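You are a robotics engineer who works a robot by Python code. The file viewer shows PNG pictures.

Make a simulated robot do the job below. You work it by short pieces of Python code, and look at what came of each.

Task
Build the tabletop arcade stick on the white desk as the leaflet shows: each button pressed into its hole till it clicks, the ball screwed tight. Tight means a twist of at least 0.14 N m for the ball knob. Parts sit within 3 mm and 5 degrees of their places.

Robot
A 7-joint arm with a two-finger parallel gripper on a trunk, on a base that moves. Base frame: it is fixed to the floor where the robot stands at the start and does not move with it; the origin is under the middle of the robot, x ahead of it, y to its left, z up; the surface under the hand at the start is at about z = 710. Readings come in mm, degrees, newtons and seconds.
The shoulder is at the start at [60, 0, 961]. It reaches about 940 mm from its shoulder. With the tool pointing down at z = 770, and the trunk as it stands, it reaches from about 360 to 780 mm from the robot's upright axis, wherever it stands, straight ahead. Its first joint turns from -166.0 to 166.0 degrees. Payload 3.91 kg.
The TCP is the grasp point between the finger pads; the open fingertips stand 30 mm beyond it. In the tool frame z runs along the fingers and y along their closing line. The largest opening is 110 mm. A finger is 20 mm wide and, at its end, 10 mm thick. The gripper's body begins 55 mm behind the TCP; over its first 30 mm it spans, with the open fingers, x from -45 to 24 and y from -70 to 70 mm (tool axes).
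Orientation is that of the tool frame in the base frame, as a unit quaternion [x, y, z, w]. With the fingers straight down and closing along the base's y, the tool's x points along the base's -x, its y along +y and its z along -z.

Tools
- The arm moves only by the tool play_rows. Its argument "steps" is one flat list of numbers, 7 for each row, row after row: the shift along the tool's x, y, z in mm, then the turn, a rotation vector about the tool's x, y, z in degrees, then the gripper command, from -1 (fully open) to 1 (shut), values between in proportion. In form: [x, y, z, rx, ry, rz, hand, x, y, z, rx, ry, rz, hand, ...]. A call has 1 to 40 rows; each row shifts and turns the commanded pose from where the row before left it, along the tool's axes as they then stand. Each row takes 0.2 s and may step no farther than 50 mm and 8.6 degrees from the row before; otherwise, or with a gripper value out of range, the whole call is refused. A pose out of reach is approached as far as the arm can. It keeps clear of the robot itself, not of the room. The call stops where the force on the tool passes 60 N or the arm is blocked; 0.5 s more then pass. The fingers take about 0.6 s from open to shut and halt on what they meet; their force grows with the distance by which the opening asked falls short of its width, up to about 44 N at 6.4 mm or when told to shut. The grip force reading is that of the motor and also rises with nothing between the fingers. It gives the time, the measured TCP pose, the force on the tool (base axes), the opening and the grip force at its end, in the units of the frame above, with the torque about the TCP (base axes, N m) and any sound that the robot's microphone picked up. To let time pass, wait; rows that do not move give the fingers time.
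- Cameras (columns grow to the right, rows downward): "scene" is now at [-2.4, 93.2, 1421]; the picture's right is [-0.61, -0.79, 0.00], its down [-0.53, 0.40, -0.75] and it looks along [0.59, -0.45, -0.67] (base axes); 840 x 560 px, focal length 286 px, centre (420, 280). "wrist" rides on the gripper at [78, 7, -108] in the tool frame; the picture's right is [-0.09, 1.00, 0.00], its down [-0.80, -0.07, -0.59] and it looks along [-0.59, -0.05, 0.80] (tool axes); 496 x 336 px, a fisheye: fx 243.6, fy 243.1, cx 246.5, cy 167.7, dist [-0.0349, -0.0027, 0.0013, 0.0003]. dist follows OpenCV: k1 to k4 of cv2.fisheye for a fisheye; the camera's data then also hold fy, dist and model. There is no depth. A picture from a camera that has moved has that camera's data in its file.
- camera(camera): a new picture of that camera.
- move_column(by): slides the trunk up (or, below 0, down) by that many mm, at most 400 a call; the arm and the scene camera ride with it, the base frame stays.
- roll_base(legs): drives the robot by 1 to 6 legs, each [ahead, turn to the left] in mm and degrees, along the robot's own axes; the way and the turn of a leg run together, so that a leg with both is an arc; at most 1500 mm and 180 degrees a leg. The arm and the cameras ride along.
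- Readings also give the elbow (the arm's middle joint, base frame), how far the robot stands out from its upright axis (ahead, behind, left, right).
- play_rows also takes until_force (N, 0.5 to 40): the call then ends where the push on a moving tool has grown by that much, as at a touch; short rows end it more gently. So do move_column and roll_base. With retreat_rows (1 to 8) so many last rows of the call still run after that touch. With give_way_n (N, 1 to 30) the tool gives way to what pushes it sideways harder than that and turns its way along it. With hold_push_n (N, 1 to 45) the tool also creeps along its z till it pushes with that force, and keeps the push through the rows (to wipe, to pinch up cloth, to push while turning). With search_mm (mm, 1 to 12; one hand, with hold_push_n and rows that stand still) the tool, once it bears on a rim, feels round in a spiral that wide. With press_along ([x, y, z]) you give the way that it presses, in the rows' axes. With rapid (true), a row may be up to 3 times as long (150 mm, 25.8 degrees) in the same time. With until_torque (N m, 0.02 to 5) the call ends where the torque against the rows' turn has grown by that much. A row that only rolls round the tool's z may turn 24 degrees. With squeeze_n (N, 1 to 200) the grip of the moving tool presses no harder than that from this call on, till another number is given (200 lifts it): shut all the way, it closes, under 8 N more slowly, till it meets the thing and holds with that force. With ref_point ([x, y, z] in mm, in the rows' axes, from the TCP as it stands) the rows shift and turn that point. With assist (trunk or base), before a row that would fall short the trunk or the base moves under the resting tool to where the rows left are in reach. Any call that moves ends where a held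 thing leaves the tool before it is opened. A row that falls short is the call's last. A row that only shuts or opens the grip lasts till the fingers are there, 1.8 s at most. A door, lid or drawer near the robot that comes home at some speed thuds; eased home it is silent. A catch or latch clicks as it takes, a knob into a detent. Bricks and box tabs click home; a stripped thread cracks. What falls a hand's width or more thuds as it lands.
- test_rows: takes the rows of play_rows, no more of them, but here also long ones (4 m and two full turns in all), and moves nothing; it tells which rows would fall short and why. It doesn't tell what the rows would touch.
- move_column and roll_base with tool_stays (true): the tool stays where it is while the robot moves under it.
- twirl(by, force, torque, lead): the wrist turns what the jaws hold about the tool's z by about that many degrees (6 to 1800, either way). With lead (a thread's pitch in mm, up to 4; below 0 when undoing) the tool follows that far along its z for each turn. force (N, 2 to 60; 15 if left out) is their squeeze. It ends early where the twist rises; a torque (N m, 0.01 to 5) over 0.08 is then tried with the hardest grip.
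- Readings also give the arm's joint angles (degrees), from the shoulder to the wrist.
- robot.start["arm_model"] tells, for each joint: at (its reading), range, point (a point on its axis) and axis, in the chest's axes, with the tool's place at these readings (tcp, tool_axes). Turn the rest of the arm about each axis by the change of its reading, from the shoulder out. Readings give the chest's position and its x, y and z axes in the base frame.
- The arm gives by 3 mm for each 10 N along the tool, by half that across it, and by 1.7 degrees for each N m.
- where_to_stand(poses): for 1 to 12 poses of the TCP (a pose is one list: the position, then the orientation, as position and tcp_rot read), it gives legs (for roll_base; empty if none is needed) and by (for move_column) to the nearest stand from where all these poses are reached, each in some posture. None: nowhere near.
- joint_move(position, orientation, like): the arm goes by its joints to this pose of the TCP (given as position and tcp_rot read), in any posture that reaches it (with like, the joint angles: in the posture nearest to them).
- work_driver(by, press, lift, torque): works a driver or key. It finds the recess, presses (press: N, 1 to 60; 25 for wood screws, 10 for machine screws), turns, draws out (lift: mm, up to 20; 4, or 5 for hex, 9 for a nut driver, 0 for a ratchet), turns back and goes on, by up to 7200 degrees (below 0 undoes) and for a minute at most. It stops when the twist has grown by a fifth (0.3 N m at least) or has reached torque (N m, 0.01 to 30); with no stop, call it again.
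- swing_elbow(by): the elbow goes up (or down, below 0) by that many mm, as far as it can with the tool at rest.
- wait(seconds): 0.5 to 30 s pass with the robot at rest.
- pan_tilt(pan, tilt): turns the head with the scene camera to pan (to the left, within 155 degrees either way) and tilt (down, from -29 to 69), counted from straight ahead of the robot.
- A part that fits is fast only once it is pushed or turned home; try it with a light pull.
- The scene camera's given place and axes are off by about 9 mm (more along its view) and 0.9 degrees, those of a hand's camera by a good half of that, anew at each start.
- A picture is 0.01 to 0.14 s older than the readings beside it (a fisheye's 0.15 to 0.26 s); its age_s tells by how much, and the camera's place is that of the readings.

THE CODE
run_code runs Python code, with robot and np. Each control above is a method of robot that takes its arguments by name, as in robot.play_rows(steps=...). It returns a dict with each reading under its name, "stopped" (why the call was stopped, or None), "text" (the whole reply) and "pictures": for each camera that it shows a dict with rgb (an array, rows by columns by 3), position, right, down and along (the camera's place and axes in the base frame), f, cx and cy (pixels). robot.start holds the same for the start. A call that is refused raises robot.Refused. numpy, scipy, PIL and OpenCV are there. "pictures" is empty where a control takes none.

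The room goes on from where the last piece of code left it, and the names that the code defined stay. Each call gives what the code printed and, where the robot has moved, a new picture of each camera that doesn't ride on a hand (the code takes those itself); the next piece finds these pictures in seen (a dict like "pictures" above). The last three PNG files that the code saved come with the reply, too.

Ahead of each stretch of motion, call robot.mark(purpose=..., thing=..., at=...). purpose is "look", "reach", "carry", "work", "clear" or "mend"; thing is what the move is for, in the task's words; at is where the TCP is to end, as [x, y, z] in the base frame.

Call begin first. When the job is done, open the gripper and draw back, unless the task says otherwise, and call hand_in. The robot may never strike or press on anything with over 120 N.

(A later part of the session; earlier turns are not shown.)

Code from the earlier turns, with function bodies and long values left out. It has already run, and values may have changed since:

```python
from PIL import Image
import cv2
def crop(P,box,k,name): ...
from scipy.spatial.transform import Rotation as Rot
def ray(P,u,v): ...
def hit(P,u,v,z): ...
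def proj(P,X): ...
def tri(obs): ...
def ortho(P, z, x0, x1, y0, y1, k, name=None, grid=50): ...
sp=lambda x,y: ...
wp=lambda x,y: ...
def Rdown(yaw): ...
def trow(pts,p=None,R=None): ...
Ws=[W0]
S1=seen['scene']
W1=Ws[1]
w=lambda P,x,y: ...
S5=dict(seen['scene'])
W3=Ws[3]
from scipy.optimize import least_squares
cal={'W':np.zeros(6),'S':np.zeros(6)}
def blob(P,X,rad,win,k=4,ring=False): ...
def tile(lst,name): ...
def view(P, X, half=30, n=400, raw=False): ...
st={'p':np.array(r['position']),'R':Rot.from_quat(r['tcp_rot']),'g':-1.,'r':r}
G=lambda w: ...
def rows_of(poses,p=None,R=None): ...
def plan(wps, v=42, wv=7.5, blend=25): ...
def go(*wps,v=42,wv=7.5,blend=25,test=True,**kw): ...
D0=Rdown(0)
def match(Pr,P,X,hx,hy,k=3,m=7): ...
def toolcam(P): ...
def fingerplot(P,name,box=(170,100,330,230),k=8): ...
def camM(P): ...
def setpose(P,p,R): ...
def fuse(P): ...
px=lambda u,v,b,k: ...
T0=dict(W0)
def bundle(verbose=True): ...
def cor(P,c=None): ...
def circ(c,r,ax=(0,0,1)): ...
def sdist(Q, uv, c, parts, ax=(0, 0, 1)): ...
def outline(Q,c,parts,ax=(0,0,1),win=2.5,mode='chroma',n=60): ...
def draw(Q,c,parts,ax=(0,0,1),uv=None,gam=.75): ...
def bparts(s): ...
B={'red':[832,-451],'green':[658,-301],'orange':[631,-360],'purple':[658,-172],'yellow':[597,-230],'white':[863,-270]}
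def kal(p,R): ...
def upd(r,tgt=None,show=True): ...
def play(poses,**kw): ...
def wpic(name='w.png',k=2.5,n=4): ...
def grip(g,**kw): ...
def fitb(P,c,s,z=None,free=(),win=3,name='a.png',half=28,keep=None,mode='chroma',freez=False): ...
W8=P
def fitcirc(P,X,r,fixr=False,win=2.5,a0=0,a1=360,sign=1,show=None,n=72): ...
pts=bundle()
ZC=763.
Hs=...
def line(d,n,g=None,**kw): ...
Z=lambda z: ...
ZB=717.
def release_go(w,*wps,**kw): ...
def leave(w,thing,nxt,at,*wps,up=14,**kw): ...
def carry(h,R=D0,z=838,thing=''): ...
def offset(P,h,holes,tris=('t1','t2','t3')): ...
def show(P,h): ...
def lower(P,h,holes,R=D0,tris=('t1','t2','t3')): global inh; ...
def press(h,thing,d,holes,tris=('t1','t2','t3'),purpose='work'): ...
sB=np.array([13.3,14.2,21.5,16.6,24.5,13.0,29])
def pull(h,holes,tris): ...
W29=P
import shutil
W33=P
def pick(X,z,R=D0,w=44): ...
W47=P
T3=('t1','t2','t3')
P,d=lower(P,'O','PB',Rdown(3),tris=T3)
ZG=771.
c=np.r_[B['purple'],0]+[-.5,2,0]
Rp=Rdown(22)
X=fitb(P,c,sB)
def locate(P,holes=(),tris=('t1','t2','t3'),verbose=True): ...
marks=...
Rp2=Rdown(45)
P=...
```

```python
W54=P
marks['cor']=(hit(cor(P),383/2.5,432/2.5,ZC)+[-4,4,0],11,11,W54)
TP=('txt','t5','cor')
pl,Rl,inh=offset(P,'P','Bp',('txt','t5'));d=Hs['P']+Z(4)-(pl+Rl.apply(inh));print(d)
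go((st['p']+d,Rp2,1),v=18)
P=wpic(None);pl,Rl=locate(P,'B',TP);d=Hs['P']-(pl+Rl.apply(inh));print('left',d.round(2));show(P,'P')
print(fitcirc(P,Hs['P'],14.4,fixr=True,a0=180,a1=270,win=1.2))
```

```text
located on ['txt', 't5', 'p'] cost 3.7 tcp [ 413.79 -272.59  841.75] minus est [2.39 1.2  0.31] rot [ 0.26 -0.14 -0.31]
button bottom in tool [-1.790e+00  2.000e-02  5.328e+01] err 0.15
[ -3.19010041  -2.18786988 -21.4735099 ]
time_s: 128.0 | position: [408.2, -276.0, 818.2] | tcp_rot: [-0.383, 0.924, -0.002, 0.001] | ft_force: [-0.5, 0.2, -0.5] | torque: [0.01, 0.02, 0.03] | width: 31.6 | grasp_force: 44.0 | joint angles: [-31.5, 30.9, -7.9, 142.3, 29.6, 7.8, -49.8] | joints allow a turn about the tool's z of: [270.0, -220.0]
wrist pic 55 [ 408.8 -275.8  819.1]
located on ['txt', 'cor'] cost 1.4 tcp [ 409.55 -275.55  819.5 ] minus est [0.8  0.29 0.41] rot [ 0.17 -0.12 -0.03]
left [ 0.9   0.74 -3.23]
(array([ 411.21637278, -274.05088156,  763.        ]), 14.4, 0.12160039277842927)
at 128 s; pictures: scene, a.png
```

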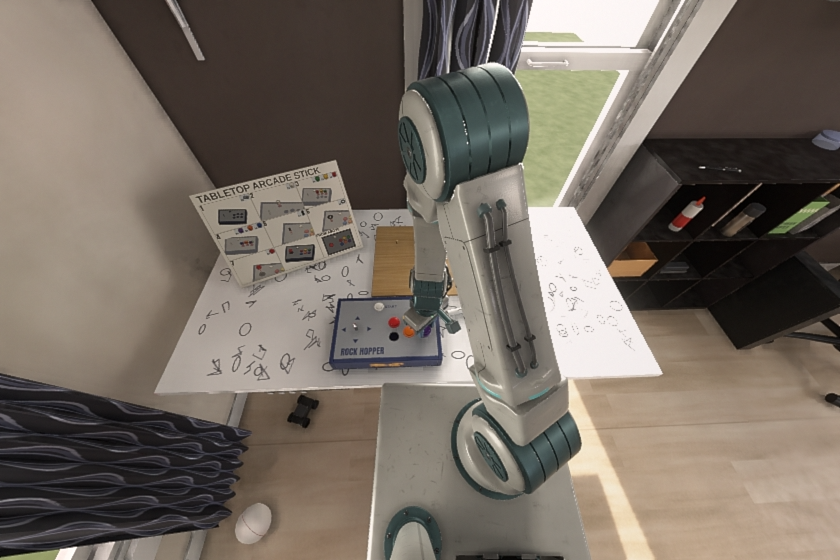

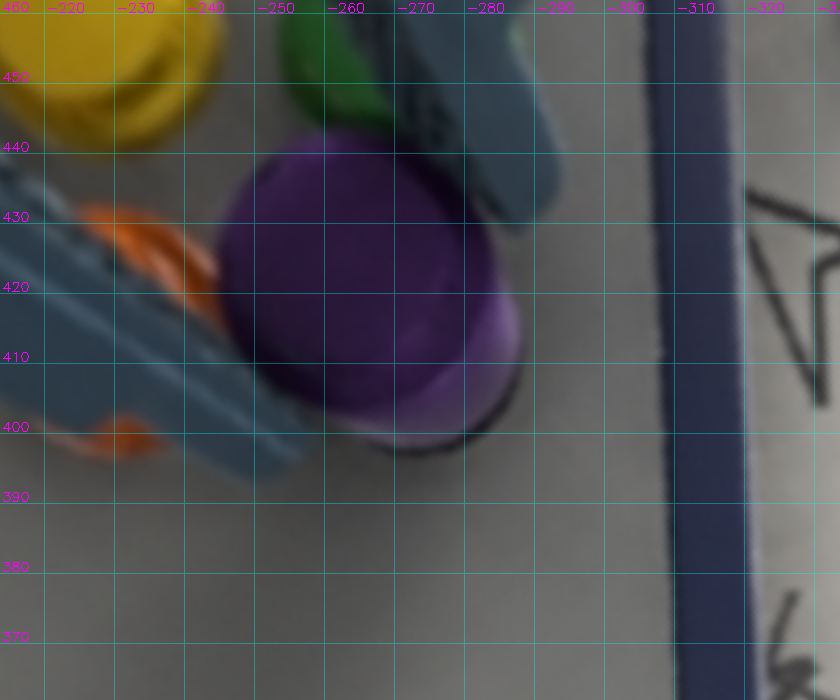

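```python
print(press('P','purple button',d*.4,'B',TP))
```

```text
time_s: 129.1 | position: [409.7, -275.0, 807.0] | tcp_rot: [-0.383, 0.924, -0.001, 0.004] | ft_force: [2.0, 1.5, 0.3] | torque: [0.09, -0.08, -0.02] | width: 31.6 | grasp_force: 43.9 | joint angles: [-29.2, 32.9, -5.3, 142.0, 30.1, 5.5, -50.4] | joints allow a turn about the tool's z of: [270.0, -220.0]
time_s: 130.9 | position: [410.5, -274.8, 796.4] | tcp_rot: [-0.382, 0.924, 0.0, 0.005] | ft_force: [-0.1, 0.6, -0.3] | torque: [0.0, 0.03, -0.01] | width: 31.6 | grasp_force: 43.6 | joint angles: [-27.1, 35.0, -3.0, 141.6, 30.1, 3.4, -50.6] | joints allow a turn about the tool's z of: [270.0, -230.0] | heard: snap | stopped in row 6: the force on the tool changed by as much as was asked; the commanded pose now lies on the row's line, as far along as the tool got
wrist pic 56 [ 410.2 -274.8  796.7]
located on ['txt', 'cor', 'B'] cost 1.9 tcp [ 410.71 -274.14  795.54] minus est [ 0.47  0.65 -1.13] rot [ 0.3  -0.   -0.22]
time_s: 131.7 | position: [410.4, -274.8, 796.4] | tcp_rot: [-0.381, 0.925, 0.0, 0.005] | ft_force: [2.9, 2.0, -0.2] | torque: [0.09, -0.05, -0.05] | width: 31.6 | grasp_force: 44.0 | joint angles: [-26.8, 35.0, -2.7, 141.7, 30.1, 3.1, -50.6] | joints allow a turn about the tool's z of: [270.0, -230.0] | stopped in row 1: the force on the tool changed by as much as was asked; the commanded pose now lies on the row's line, as far along as the tool got
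wrist pic 57 [ 410.6 -274.7  796.8]
located on ['txt', 'cor'] cost 1.5 tcp [ 410.73 -274.22  795.55] minus est [ 0.13  0.48 -1.21] rot [ 0.29  0.03 -0.31]
holds
at 132 s; pictures: scene, a.png
```

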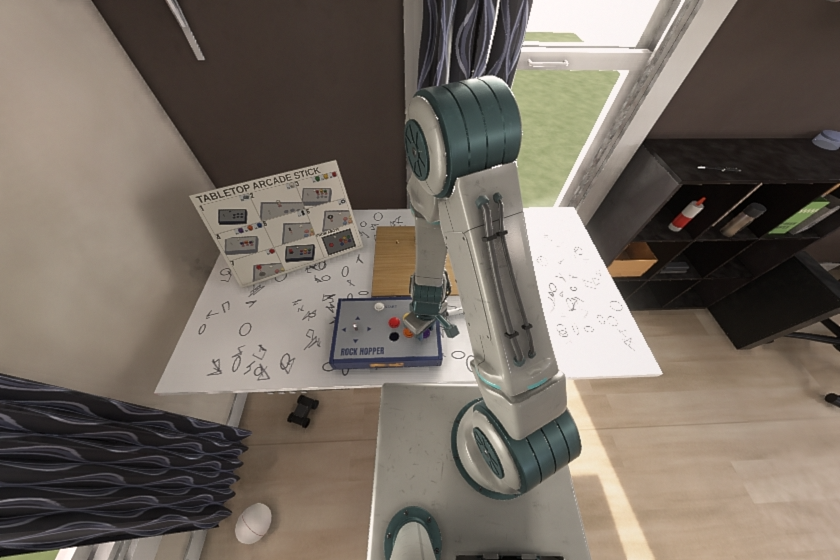

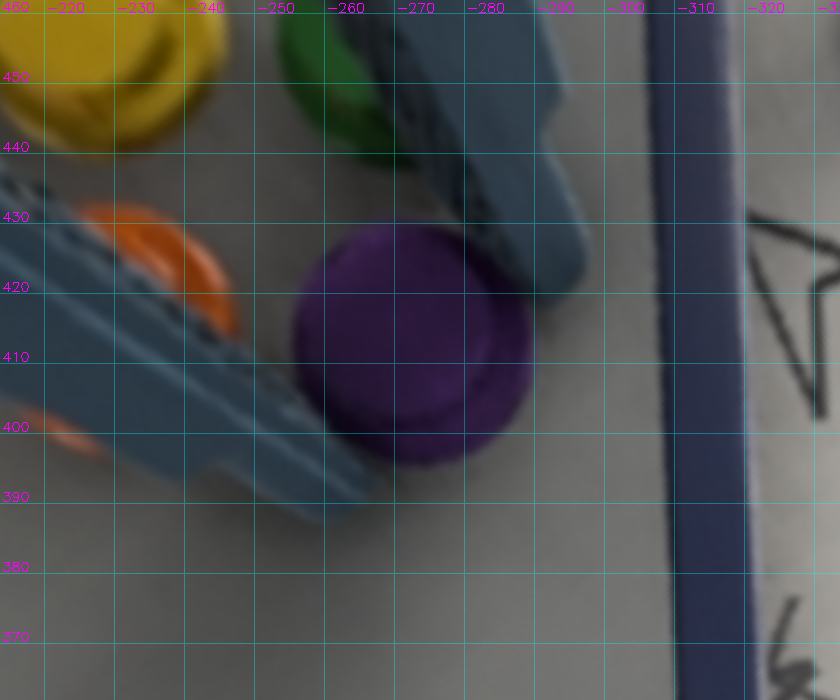

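```python
ZD=709.;dn=(0,0,-1)
for Pk,h in ((W29,'YOPB'),): locate(Pk,h,('t1','t2'))
cb=np.array([440,-434,738.]);sU=sB.copy()
vs=[Ws[19],W29,W47,W54,W8,W33]
for it in range(3):
    data=[(lambda Q:(Q,outline(Q,cb,bparts(sU),ax=dn,win=4-it,mode='int')))(view(Pk,cb-[0,0,14],28,280)) for Pk in vs]
    def mk(x): return np.array([x[3],x[4],x[5],x[6],x[5]+3,13,x[5]+8])
    o=least_squares(lambda x:np.concatenate([sdist(Q,uv,x[:3],bparts(mk(x)),dn)/Q['f']*243/.4 for Q,uv in data]),np.r_[cb,sU[:4]],loss='cauchy');cb=o.x[:3];sU=mk(o.x)
print(cb,sU)
tile([draw(Q,cb,bparts(sU),dn) for Q,uv in data],'a.png')
def handplot(Sx,p,R,half=170):
    Q=view(Sx,np.array(p)+R.apply([0,0,-80]),half,520);im=Q['rgb'].copy()
    def dot(x,col):
        u=proj(Q,np.array(p)+R.apply(x));cv2.circle(im,(int(u[0]),int(u[1])),2,col,-1)
    dot([78,7,-108],(255,0,0));dot([0,0,30],(255,0,0));dot([0,0,-135],(255,0,0));dot([0,0,-205],(255,0,0))
    for x in(-45,24):
        for y in(-70,70):
            for z in(-55,-85):dot([x,y,z],(255,255,0))
    return im
tile([handplot(S1,W1['p'],W1['R']),handplot(S5,W3['p'],W3['R']),handplot(seen['scene'],st['p'],st['R'])],'b.png')
def Rlean(yaw,lean):
    # lean>0: wrist goes away from the camera's side (camera up)
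    return Rot.from_euler('z',yaw,degrees=True)*Rot.from_euler('y',lean,degrees=True)*D0
print(Rlean(0,45).apply([0,0,-1]),Rlean(0,45).apply([78,7,-108]))
at=lambda X,R,g=(0,0,22):(np.array(X,float)-R.apply(g),R)
for L,yaw in (([620,-440,733],0),([540,-570,725],-20),([560,-570,725],-20)):
  seq=[(st['p']+Z(30),st['R']),at([440,-420,790],Rlean(0,40)),at([440,-434,730],Rlean(0,48)),at([460,-434,780],Rlean(0,35)),at(np.add(L,[0,0,40]),Rlean(yaw,-35)),at(L,Rlean(yaw,-46)),at(L,Rlean(yaw,45)),at(np.add(L,[0,0,15]),Rlean(yaw,0)),at(L,Rlean(yaw,-40)),at(L,Rlean(yaw,0))]
  print(trow(seq,st['p'],st['R'])['text'])
```

```text
located on ['t1', 't2', 'O', 'P'] cost 7.0 tcp [ 454.67 -271.92  838.8 ] minus est [ 0.14  1.1  -0.79] rot [ 0.25  0.01 -0.36]
[ 442.58991196 -433.00073424  736.12941662] [13.32878062 14.33932339 17.33267991 16.36478127 20.33267991 13.
 25.33267991]
[0.70710678 0.         0.70710678] [ 21.21320344   7.         131.5218613 ]
every row is in reach
every row is in reach
every row is in reach
at 132 s; pictures: scene, a.png, b.png
```

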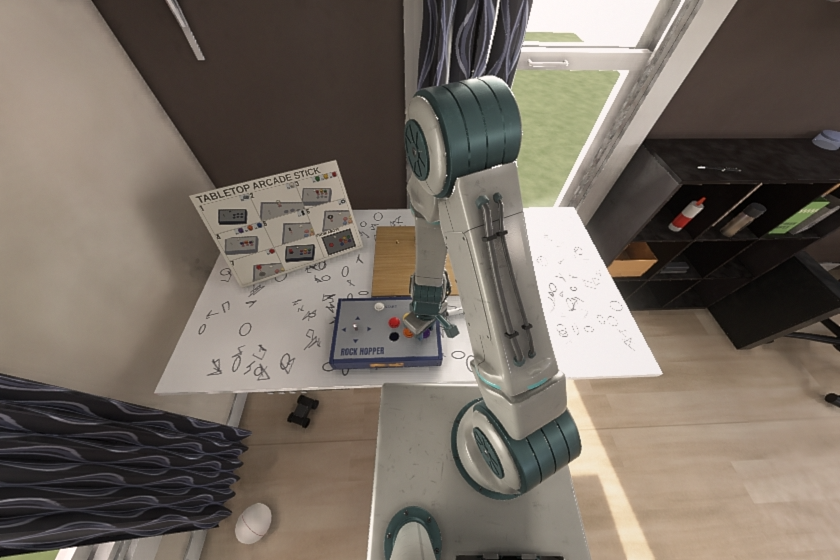

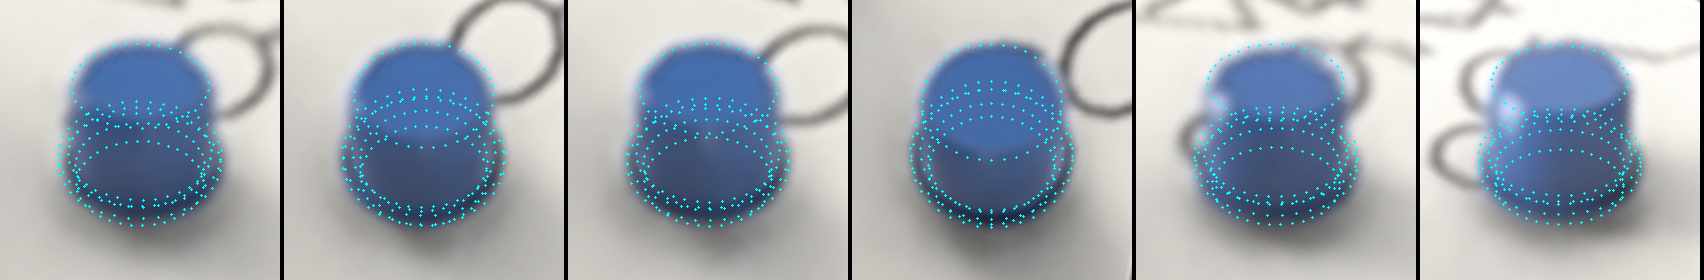

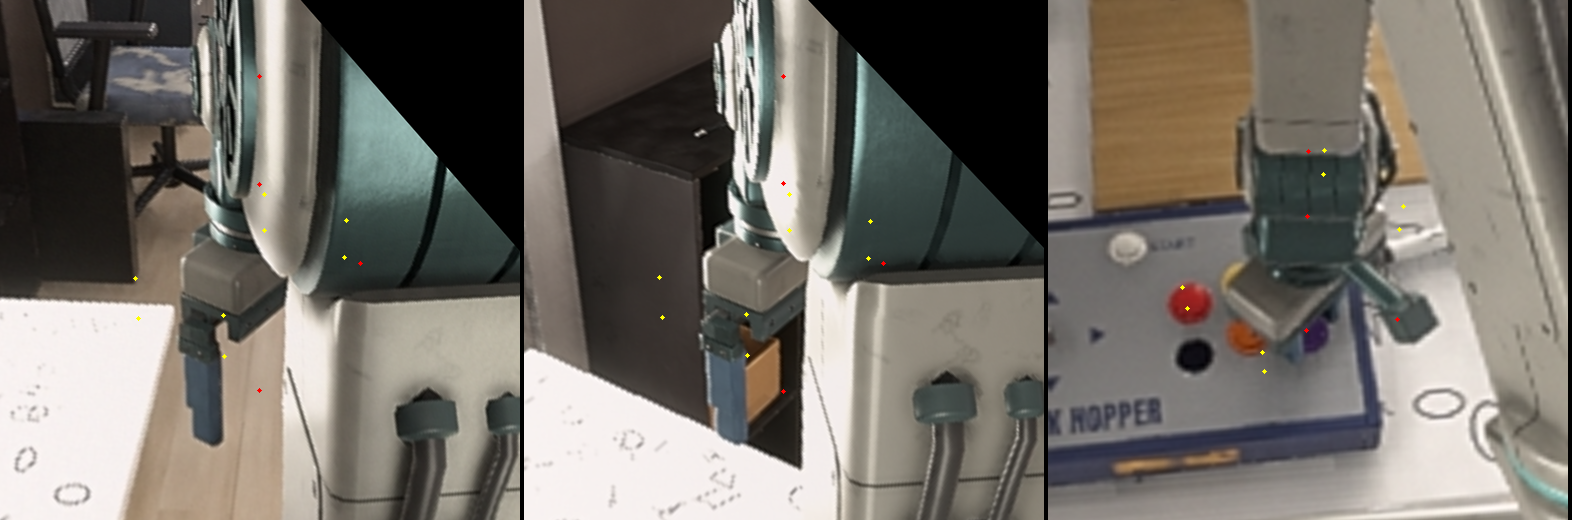

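```python
res_=pull('P','B',TP);print(res_)
if res_=='holds':
    g1=np.array([0,0,24.]);R1=Rlean(0,48);Xb=np.array([442.5,-433,731.])
    A=lambda X,R,g,w:(np.array(X,float)-R.apply(g),R,w)
    leave(39,'purple button','blue button',Xb-R1.apply(g1),A([450,-372,803],Rlean(14,28),g1,G(46)),A(Xb,R1,g1+[0,0,38],G(46)),blend=10,up=16)
    P=wpic()
    sU=np.array([13.3,14.3,19.5,16.6,22.5,13,27.5])
    def fitpose(P,c,ax,s=None,zs=.3,win=3,mode='int',name='a.png',fitax=False,keep=None):
        s=sU if s is None else s;c=np.array(c,float);c0=c.copy();ax0=np.array(ax,float);ax=ax0.copy();w=np.zeros(3)
        for it in range(3):
            Q=view(P,c+14*ax,30,600);uv=outline(Q,c,bparts(s),ax=ax,win=win if it<2 else 1.8,mode=mode)
            if keep is not None: uv=uv[keep(uv)]
            f=lambda x:np.r_[sdist(Q,uv,x[:3],bparts(s),Rot.from_rotvec(x[3:],degrees=True).apply(ax0))/Q['f']*243/.4,(x[2]-c0[2])/zs,x[3:]/(np.array(fitax) if fitax else .01)]
            o=least_squares(f,np.r_[c,w],loss='soft_l1');c=o.x[:3];w=o.x[3:];ax=Rot.from_rotvec(w,degrees=True).apply(ax0)
        print('pose',c.round(2),ax.round(3),round(o.cost,1),len(uv))
        if name: Image.fromarray(draw(Q,c,bparts(s),ax,uv)).save(name)
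        return c,ax
    c,ax=fitpose(P,[442.5,-433,737],dn,zs=.02)
```

```text
time_s: 132.8 | position: [410.4, -274.8, 796.4] | tcp_rot: [-0.38, 0.925, -0.001, 0.006] | ft_force: [1.6, 2.4, -0.2] | torque: [-0.01, -0.11, -0.11] | width: 31.6 | grasp_force: 43.7 | joint angles: [-26.9, 35.0, -2.8, 141.8, 30.1, 3.0, -50.4] | joints allow a turn about the tool's z of: [270.0, -230.0] | stopped in row 3: the force on the tool changed by as much as was asked; the commanded pose now lies on the row's line, as far along as the tool got
wrist pic 58 [ 409.7 -274.4  795.4]
located on ['txt', 'cor', 'B'] cost 2.9 tcp [ 410.47 -274.21  795.5 ] minus est [0.82 0.22 0.12] rot [ 0.39 -0.09 -0.17]
holds
time_s: 133.3 | position: [409.1, -275.5, 795.4] | tcp_rot: [-0.384, 0.923, 0.001, 0.002] | ft_force: [0.0, -0.3, -0.2] | mean force: [0.69, 1.2, -0.14] | torque: [-0.02, -0.01, -0.02] | width: 38.9 | grasp_force: 0.1 | joint angles: [-26.9, 35.0, -3.0, 141.7, 29.8, 3.6, -50.7] | joints allow a turn about the tool's z of: [270.0, -230.0]
time_s: 136.2 | position: [489.1, -433.8, 772.7] | tcp_rot: [-0.002, 0.912, -0.003, -0.41] | ft_force: [-0.6, -0.5, -1.5] | torque: [-0.03, 0.01, 0.01] | width: 45.8 | grasp_force: 0.1 | joint angles: [-19.1, 65.3, -30.3, 97.9, 21.9, 74.4, -24.4] | joints allow a turn about the tool's z of: [230.0, -220.0]
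wrist pic 59 [ 488.7 -433.6  772.4]
pose [ 440.23 -433.93  737.  ] [-0. -0. -1.] 47.2 60
at 136 s; pictures: scene, w.png, a.png
```

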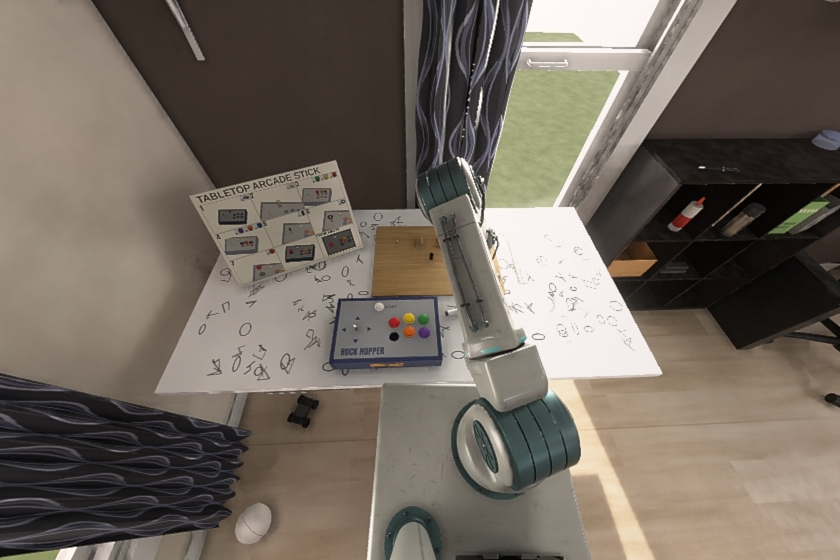

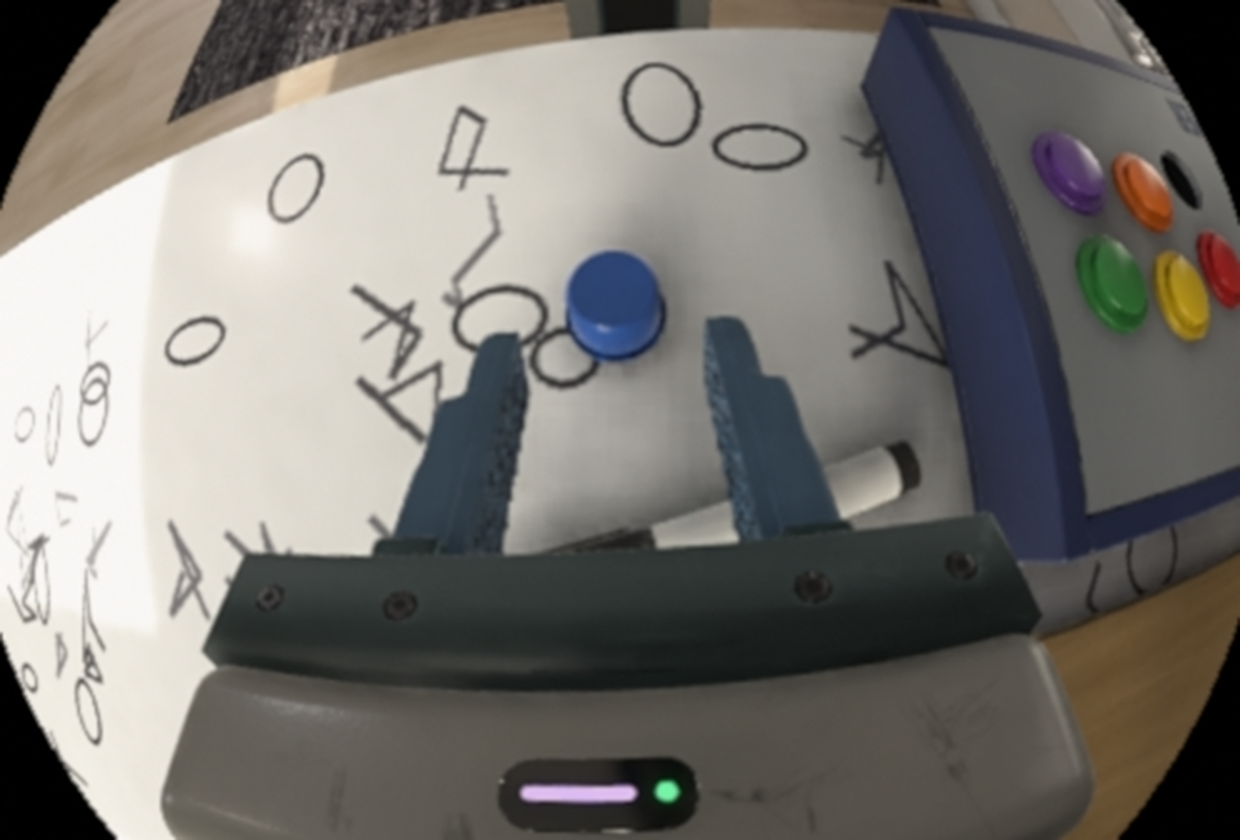

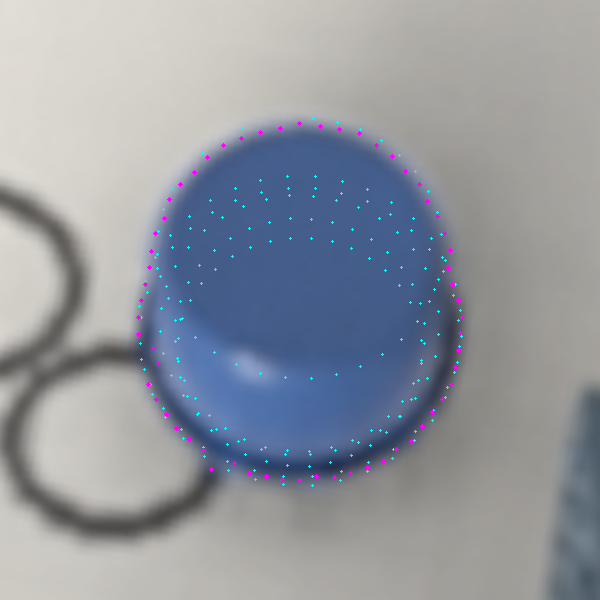

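```python
W59=P
Xb=np.array([440.5,-433.8,731.])
r=go(A(Xb,R1,g1,G(42)),v=20)
P=wpic(None);c,ax=fitpose(P,c,dn,zs=.02,name=None)
if not r['stopped']:
    grip(1.);P=wpic(None);crop(P,(170,90,330,210),6,'b.png')
    inh_c=st['R'].inv().apply(c-st['p']);inh_c[1]=0;inh_ax=st['R'].inv().apply(dn);print(inh_c,inh_ax)
    if 23<st['r']['width']<29:
        L=np.array([610,-432,733.]);R2=Rlean(0,-46)
        robot.mark(purpose='carry',thing='blue button',at=[float(x) for x in L-R2.apply(g1)])
        go(A(Xb+[3,0,22],Rlean(0,45),g1,1),A([500,-433,775],Rlean(0,15),g1,1),A([570,-432,770],Rlean(0,-25),g1,1),A(L+Z(9),R2,g1,1),blend=14)
        P=wpic()
```

```text
time_s: 137.6 | position: [456.3, -434.4, 746.3] | tcp_rot: [0.003, 0.914, 0.0, -0.406] | ft_force: [0.4, 0.6, 0.6] | torque: [-0.01, -0.01, 0.0] | width: 42.8 | grasp_force: 0.0 | joint angles: [-19.5, 66.5, -29.6, 102.9, 24.2, 68.3, -26.0] | joints allow a turn about the tool's z of: [230.0, -220.0]
wrist pic 60 [ 457.9 -433.6  746.6]
pose [ 439.69 -434.07  736.99] [-0.  0. -1.] 95.3 60
time_s: 138.1 | position: [456.7, -434.9, 746.5] | tcp_rot: [0.001, 0.914, -0.001, -0.406] | ft_force: [0.5, -0.4, 0.6] | mean force: [0.05, 0.3, -0.11] | torque: [0.0, 0.0, 0.01] | width: 27.2 | grasp_force: 44.5 | joint angles: [-19.5, 66.6, -29.6, 102.8, 24.0, 68.5, -26.0] | joints allow a turn about the tool's z of: [230.0, -220.0]
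wrist pic 61 [ 458.  -434.2  746.6]
[ 5.11266798  0.         20.00604173] [-7.42752011e-01  7.30956327e-04  6.69566215e-01]
time_s: 141.8 | position: [592.5, -430.8, 759.1] | tcp_rot: [-0.001, 0.921, 0.0, 0.39] | ft_force: [0.1, -0.9, 0.0] | torque: [0.01, 0.0, 0.01] | width: 27.3 | grasp_force: 43.9 | joint angles: [39.1, 62.8, 34.5, 134.1, 8.5, -54.7, -41.2] | joints allow a turn about the tool's z of: [290.0, -270.0]
wrist pic 62 [ 592.8 -430.9  758.9]
at 142 s; pictures: scene, b.png, w.png
```

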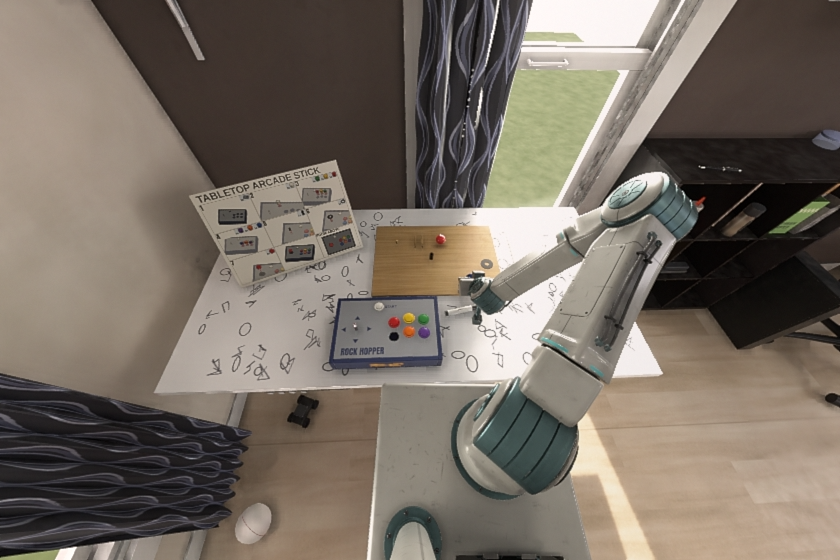

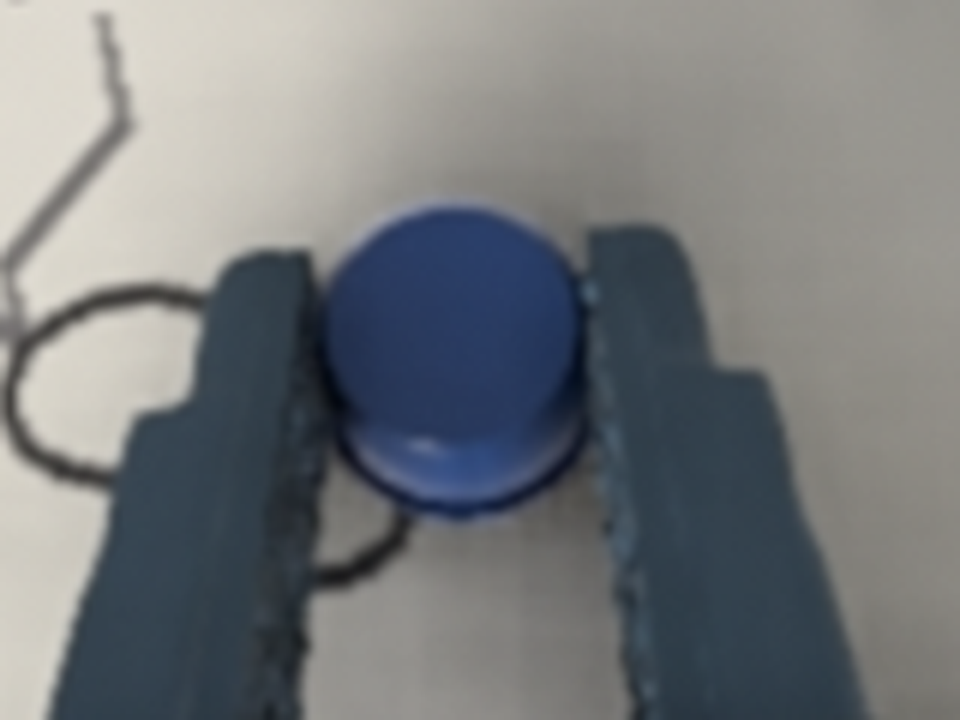

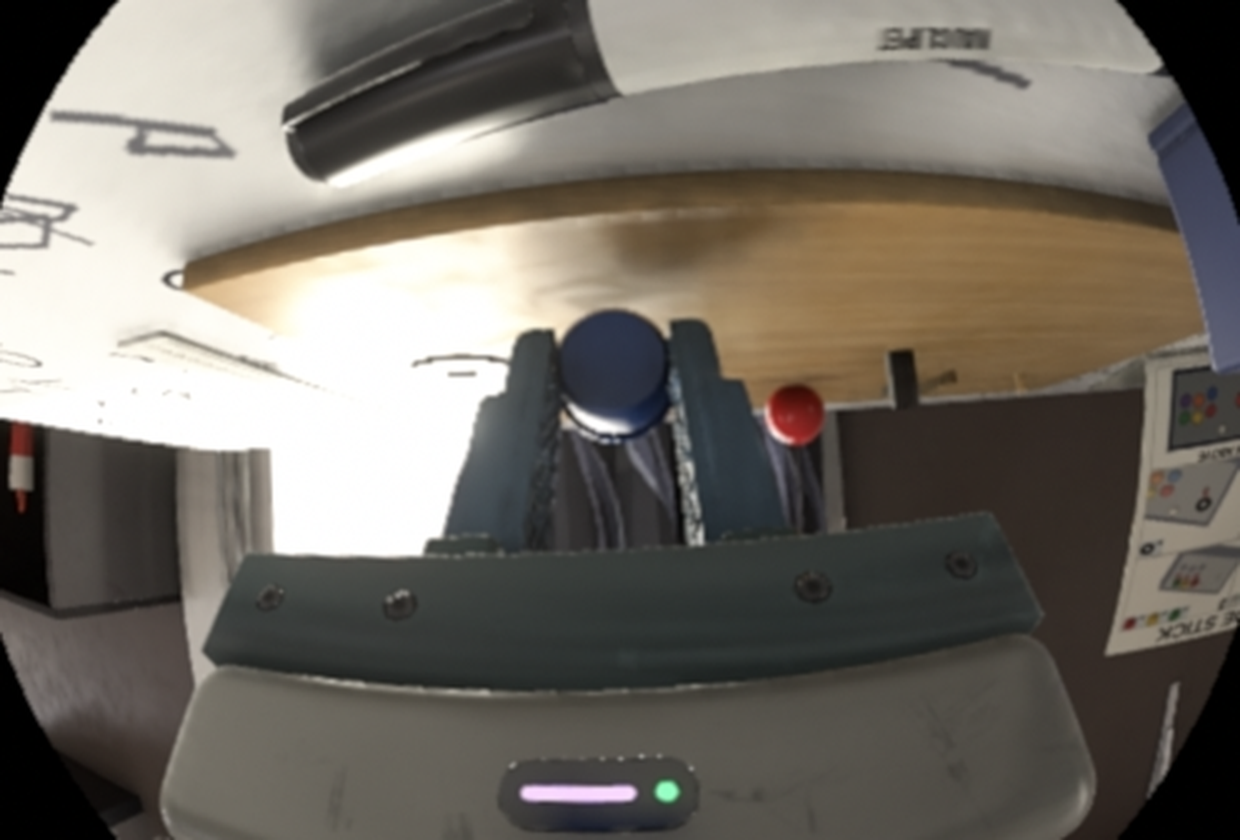

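```python
W62=P
r=line([0,0,-14],7,until_force=2.5)
cw=st['p']+st['R'].apply(inh_c);aw=st['R'].apply(inh_ax);print(cw,aw,'flange low',(cw+21*aw)[2]-16.8)
if r['stopped']:
    g2=np.array([0,0,25.]);R3=Rlean(0,46);Xf=cw+21*aw
    robot.mark(purpose='clear',thing='blue button',at=[float(x) for x in st['p']])
    grip(G(42));P=wpic(None);crop(P,(170,90,330,210),6,'b.png')
    robot.mark(purpose='reach',thing='blue button',at=[float(x) for x in Xf-R3.apply(g2)])
    X0=st['p']+st['R'].apply(g2)
    go(A(X0+[1,0,6],Rlean(0,-34),g2,G(46)),A(Xf+[5,0,9],R3,g2,G(46)),blend=8)
    P=wpic()
    c,ax=fitpose(P,np.r_[cw[:2],Xf[2]-2.3],[.994,0,.11],fitax=(1,1.5,10),mode='chroma')
```

```text
time_s: 143.6 | position: [593.0, -432.0, 750.9] | tcp_rot: [-0.001, 0.921, -0.001, 0.39] | ft_force: [0.7, 0.3, 0.9] | torque: [0.0, -0.05, 0.02] | width: 27.3 | grasp_force: 44.1 | joint angles: [38.8, 63.9, 33.9, 133.4, 7.7, -55.0, -41.1] | joints allow a turn about the tool's z of: [290.0, -270.0] | stopped in row 7: the force on the tool changed by as much as was asked; the commanded pose now lies on the row's line, as far along as the tool got
[ 603.8150827  -432.02396073  733.31276283] [0.99769871 0.00165486 0.06778305] flange low 717.9362068137256
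time_s: 144.2 | position: [593.3, -431.9, 750.8] | tcp_rot: [-0.001, 0.921, 0.0, 0.39] | ft_force: [0.0, 0.1, -0.5] | mean force: [0.12, -0.41, 0.49] | torque: [0.01, 0.02, -0.01] | width: 42.2 | grasp_force: 0.0 | joint angles: [38.9, 63.9, 33.8, 133.6, 7.7, -55.1, -41.0] | joints allow a turn about the tool's z of: [290.0, -270.0]
wrist pic 63 [ 593.  -431.5  751. ]
time_s: 147.8 | position: [647.1, -432.3, 760.8] | tcp_rot: [0.001, 0.92, -0.002, -0.392] | ft_force: [-0.7, -0.1, 0.3] | torque: [0.03, 0.01, 0.0] | width: 45.0 | grasp_force: 0.0 | joint angles: [-11.3, 81.1, -31.8, 53.8, 24.9, 98.0, -16.7] | joints allow a turn about the tool's z of: [200.0, -180.0]
wrist pic 64 [ 647.2 -431.8  760.8]
pose [ 601.64 -433.4   732.48] [0.999 0.016 0.053] 67.4 60
at 148 s; pictures: scene, b.png, w.png, a.png
```

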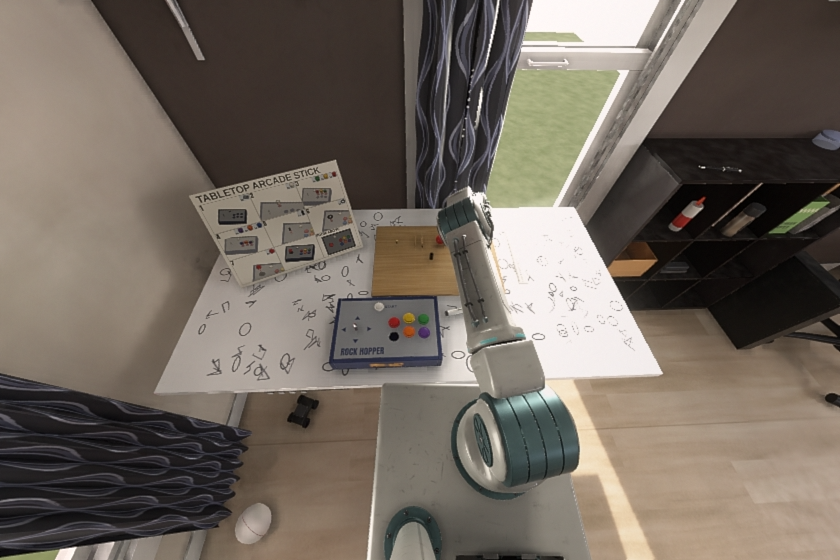

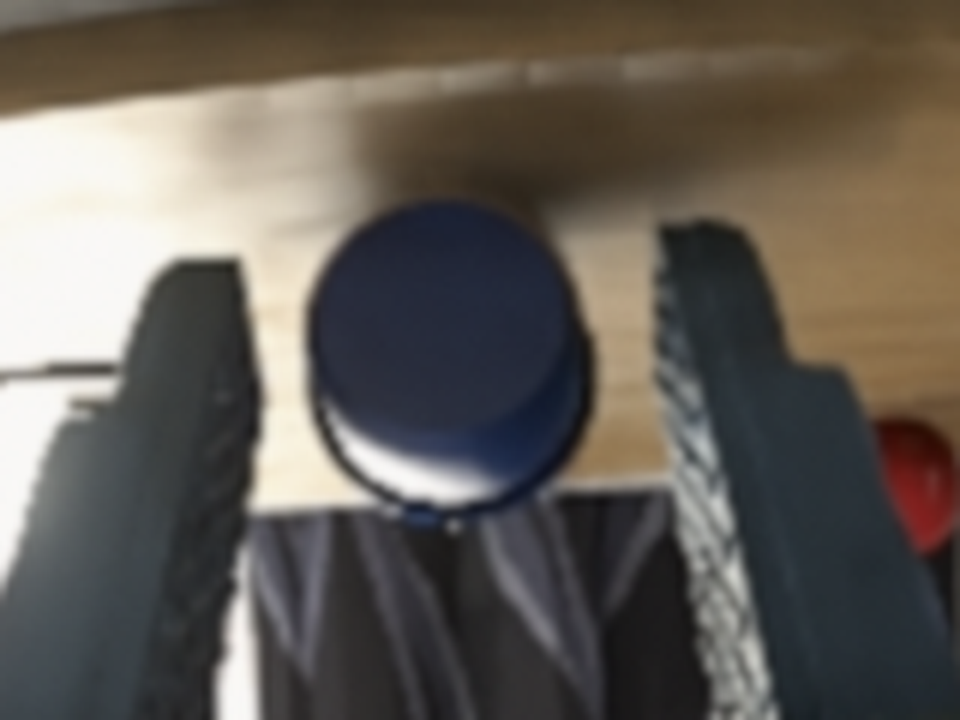

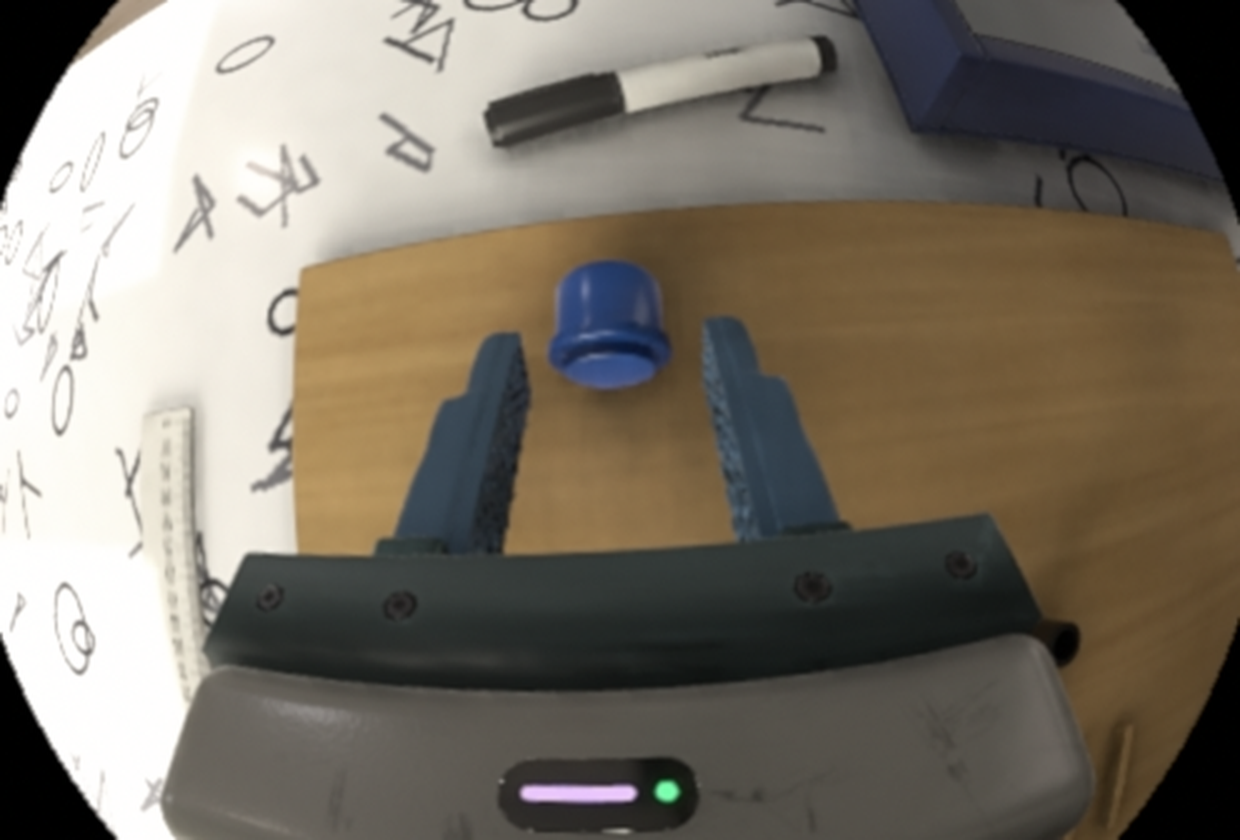

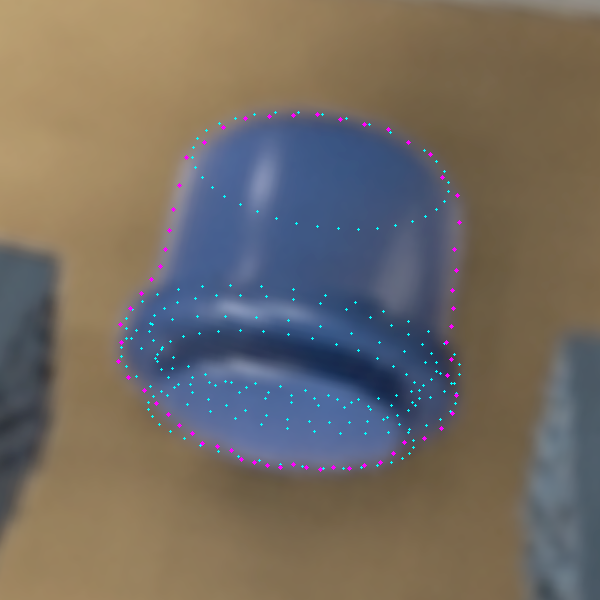

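```python
W64=P
def bparts(s):
    if len(s)==8:
        r0,r1,h1,r2,h2,r3,h3,hc=s;return [[(0,r0),(hc,r1),(h1,r1)],[(h1,r2),(h2,r2)],[(h2,r3),(h3,r3)]]
    r0,r1,h1,r2,h2,r3,h3=s;return [[(0,r0),(h1,r1)],[(h1,r2),(h2,r2)],[(h2,r3),(h3,r3)]]
sU=np.array([13.3,14.7,19.5,17,22.5,12.6,26.5,2]);tl=np.radians(7)
c,ax=fitpose(P,[601.6,-433.4,732.0],[np.cos(tl),0,np.sin(tl)],fitax=(.01,.3,10),mode='chroma')
g2=np.array([2,0,25.5]);Xf=c+21*ax
go(A(Xf,R3,g2,G(42)),v=14)
P=wpic(None);c,ax=fitpose(P,c,ax,fitax=(.01,.3,10),mode='chroma',name='b.png');print('rim in tool',st['R'].inv().apply(c+21*ax-st['p']))
grip(1.);P=wpic(None);W66=P
c,ax=fitpose(P,[c[0],st['p'][1],c[2]],ax,fitax=(.01,.5,10),mode='chroma',win=2)
inh_c=st['R'].inv().apply(c-st['p']);inh_ax=st['R'].inv().apply(ax);print(inh_c,inh_ax,np.degrees(np.arctan2(-inh_ax[0],-inh_ax[2])))
for yaw in (-34,):
    R4=Rlean(yaw,-37);H=Hs['B']
    seq=[at(Xf+Z(25),R3,g2),at([560,-370,810],Rlean(-10,20),g2),at([470,-265,820],Rlean(-24,-12),g2),at(H+Z(45),R4,g2),at(H+Z(9),R4,g2),at(H+Z(15),Rlean(yaw,-18),g2),at(H+Z(7),Rlean(yaw,0),g2)]
    print(trow(seq,st['p'],st['R'])['text'])
```

```text
pose [ 602.27 -432.37  731.76] [ 0.992 -0.047  0.119] 25.0 60
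time_s: 148.8 | position: [644.1, -434.0, 751.3] | tcp_rot: [-0.002, 0.92, 0.002, -0.392] | ft_force: [-0.6, -0.2, 0.7] | torque: [-0.02, 0.0, 0.01] | width: 42.3 | grasp_force: 0.1 | joint angles: [-10.9, 81.9, -31.4, 54.0, 25.1, 97.0, -17.1] | joints allow a turn about the tool's z of: [200.0, -180.0]
wrist pic 65 [ 643.4 -433.3  750.8]
pose [ 600.7  -433.03  731.29] [ 0.993 -0.016  0.121] 22.6 60
rim in tool [ 2.94959088 -0.03387053 27.51855951]
time_s: 149.4 | position: [644.3, -434.3, 751.2] | tcp_rot: [-0.002, 0.92, 0.002, -0.392] | ft_force: [-0.9, 0.2, -0.5] | mean force: [-0.07, 0.31, -0.43] | torque: [-0.01, -0.01, 0.02] | width: 31.7 | grasp_force: 44.4 | joint angles: [-10.9, 81.9, -31.4, 53.9, 25.1, 97.0, -17.1] | joints allow a turn about the tool's z of: [200.0, -180.0]
wrist pic 66 [ 643.7 -433.4  750.9]
pose [ 601.3  -433.11  731.32] [ 0.991 -0.019  0.129] 34.3 60
[15.3317704   0.31638867 44.13676686] [-0.59469276 -0.01921859 -0.80372331] 36.4985625524925
every row is in reach
at 149 s; pictures: scene, b.png, a.png
```

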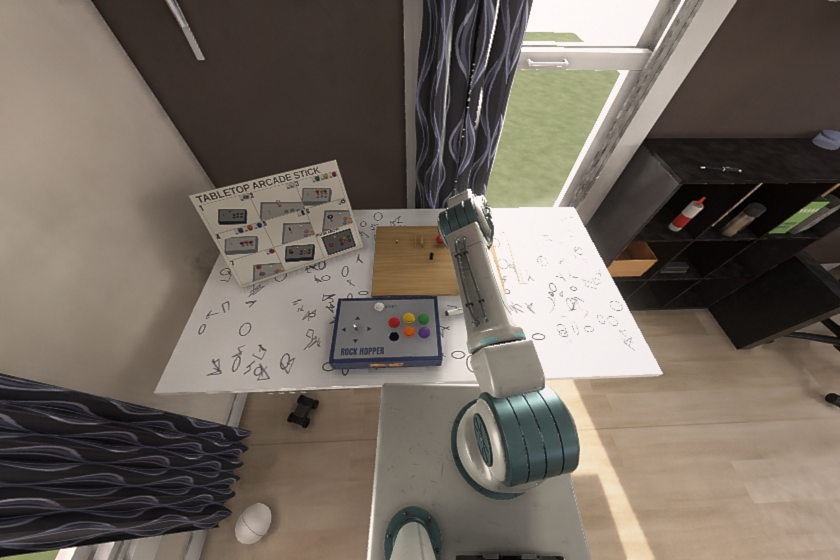

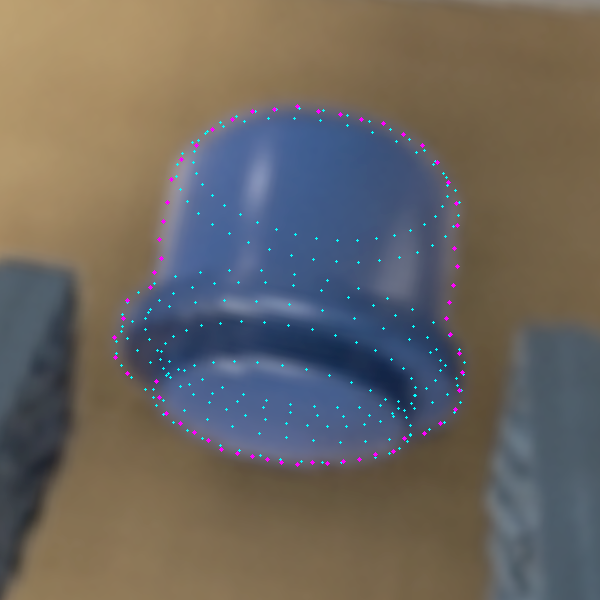

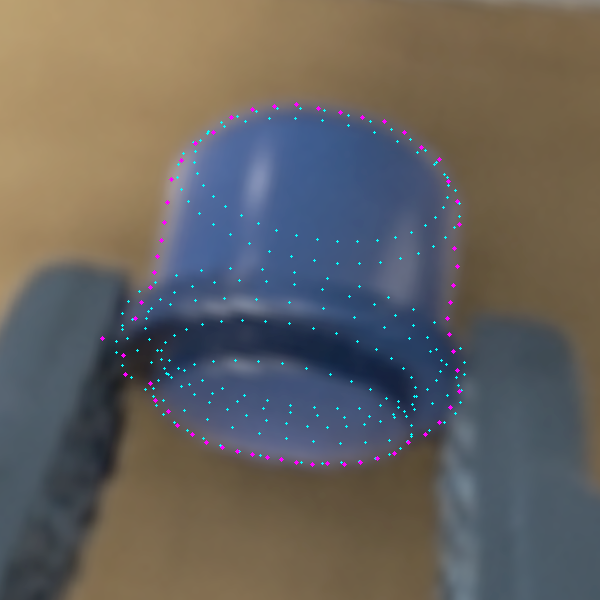

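```python
R4=Rlean(-34,-36.6);inh_c[1]=.2;H=Hs['B']+[0,-.6,1];print(R4.apply(inh_ax))
robot.mark(purpose='carry',thing='blue button',at=[float(x) for x in H-Z(11)-R4.apply(inh_c)])
c0=st['p']+st['R'].apply(inh_c)
go(A(c0+[-2,2,24],Rlean(0,44),inh_c,1),A([545,-365,790],Rlean(-10,18),inh_c,1),A([455,-256,800],Rlean(-25,-18),inh_c,1),A(H+[6,-7,24],R4,inh_c,1),A(H+Z(15),R4,inh_c,1),blend=12)
P=wpic();pl,Rl=locate(P,'B',('txt','t5','t2','t1'))
cw=pl+Rl.apply(inh_c);aw=Rl.apply(inh_ax);print(cw-Hs['B'],aw)
Q=view(P,Hs['B']+Z(18),40,800);im=draw(Q,cw,bparts(sU),aw);Q['rgb']=im;Image.fromarray(draw(Q,Hs['B'],[[(0,14.5)]],gam=1)).save('a.png')
```

```text
[-0.01221437 -0.01494311  0.99981374]
time_s: 153.4 | position: [389.1, -181.9, 821.3] | tcp_rot: [0.279, 0.907, -0.093, 0.3] | ft_force: [0.5, 0.4, -0.8] | torque: [0.02, -0.03, 0.0] | width: 31.7 | grasp_force: 44.0 | joint angles: [-111.1, 59.8, -56.4, 137.5, 48.1, 14.3, 55.2] | joints allow a turn about the tool's z of: [20.0, -50.0]
wrist pic 67 [ 388.8 -182.   822. ]
located on ['txt', 't5', 't2', 'B'] cost 4.3 tcp [ 389.22 -180.41  821.08] minus est [ 0.46  1.64 -0.95] rot [-0.12 -0.22 -0.36]
[ 1.41832331  1.28467861 13.55866595] [-0.01375863 -0.01020782  0.99985324]
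at 153 s; pictures: scene, w.png, a.png
```

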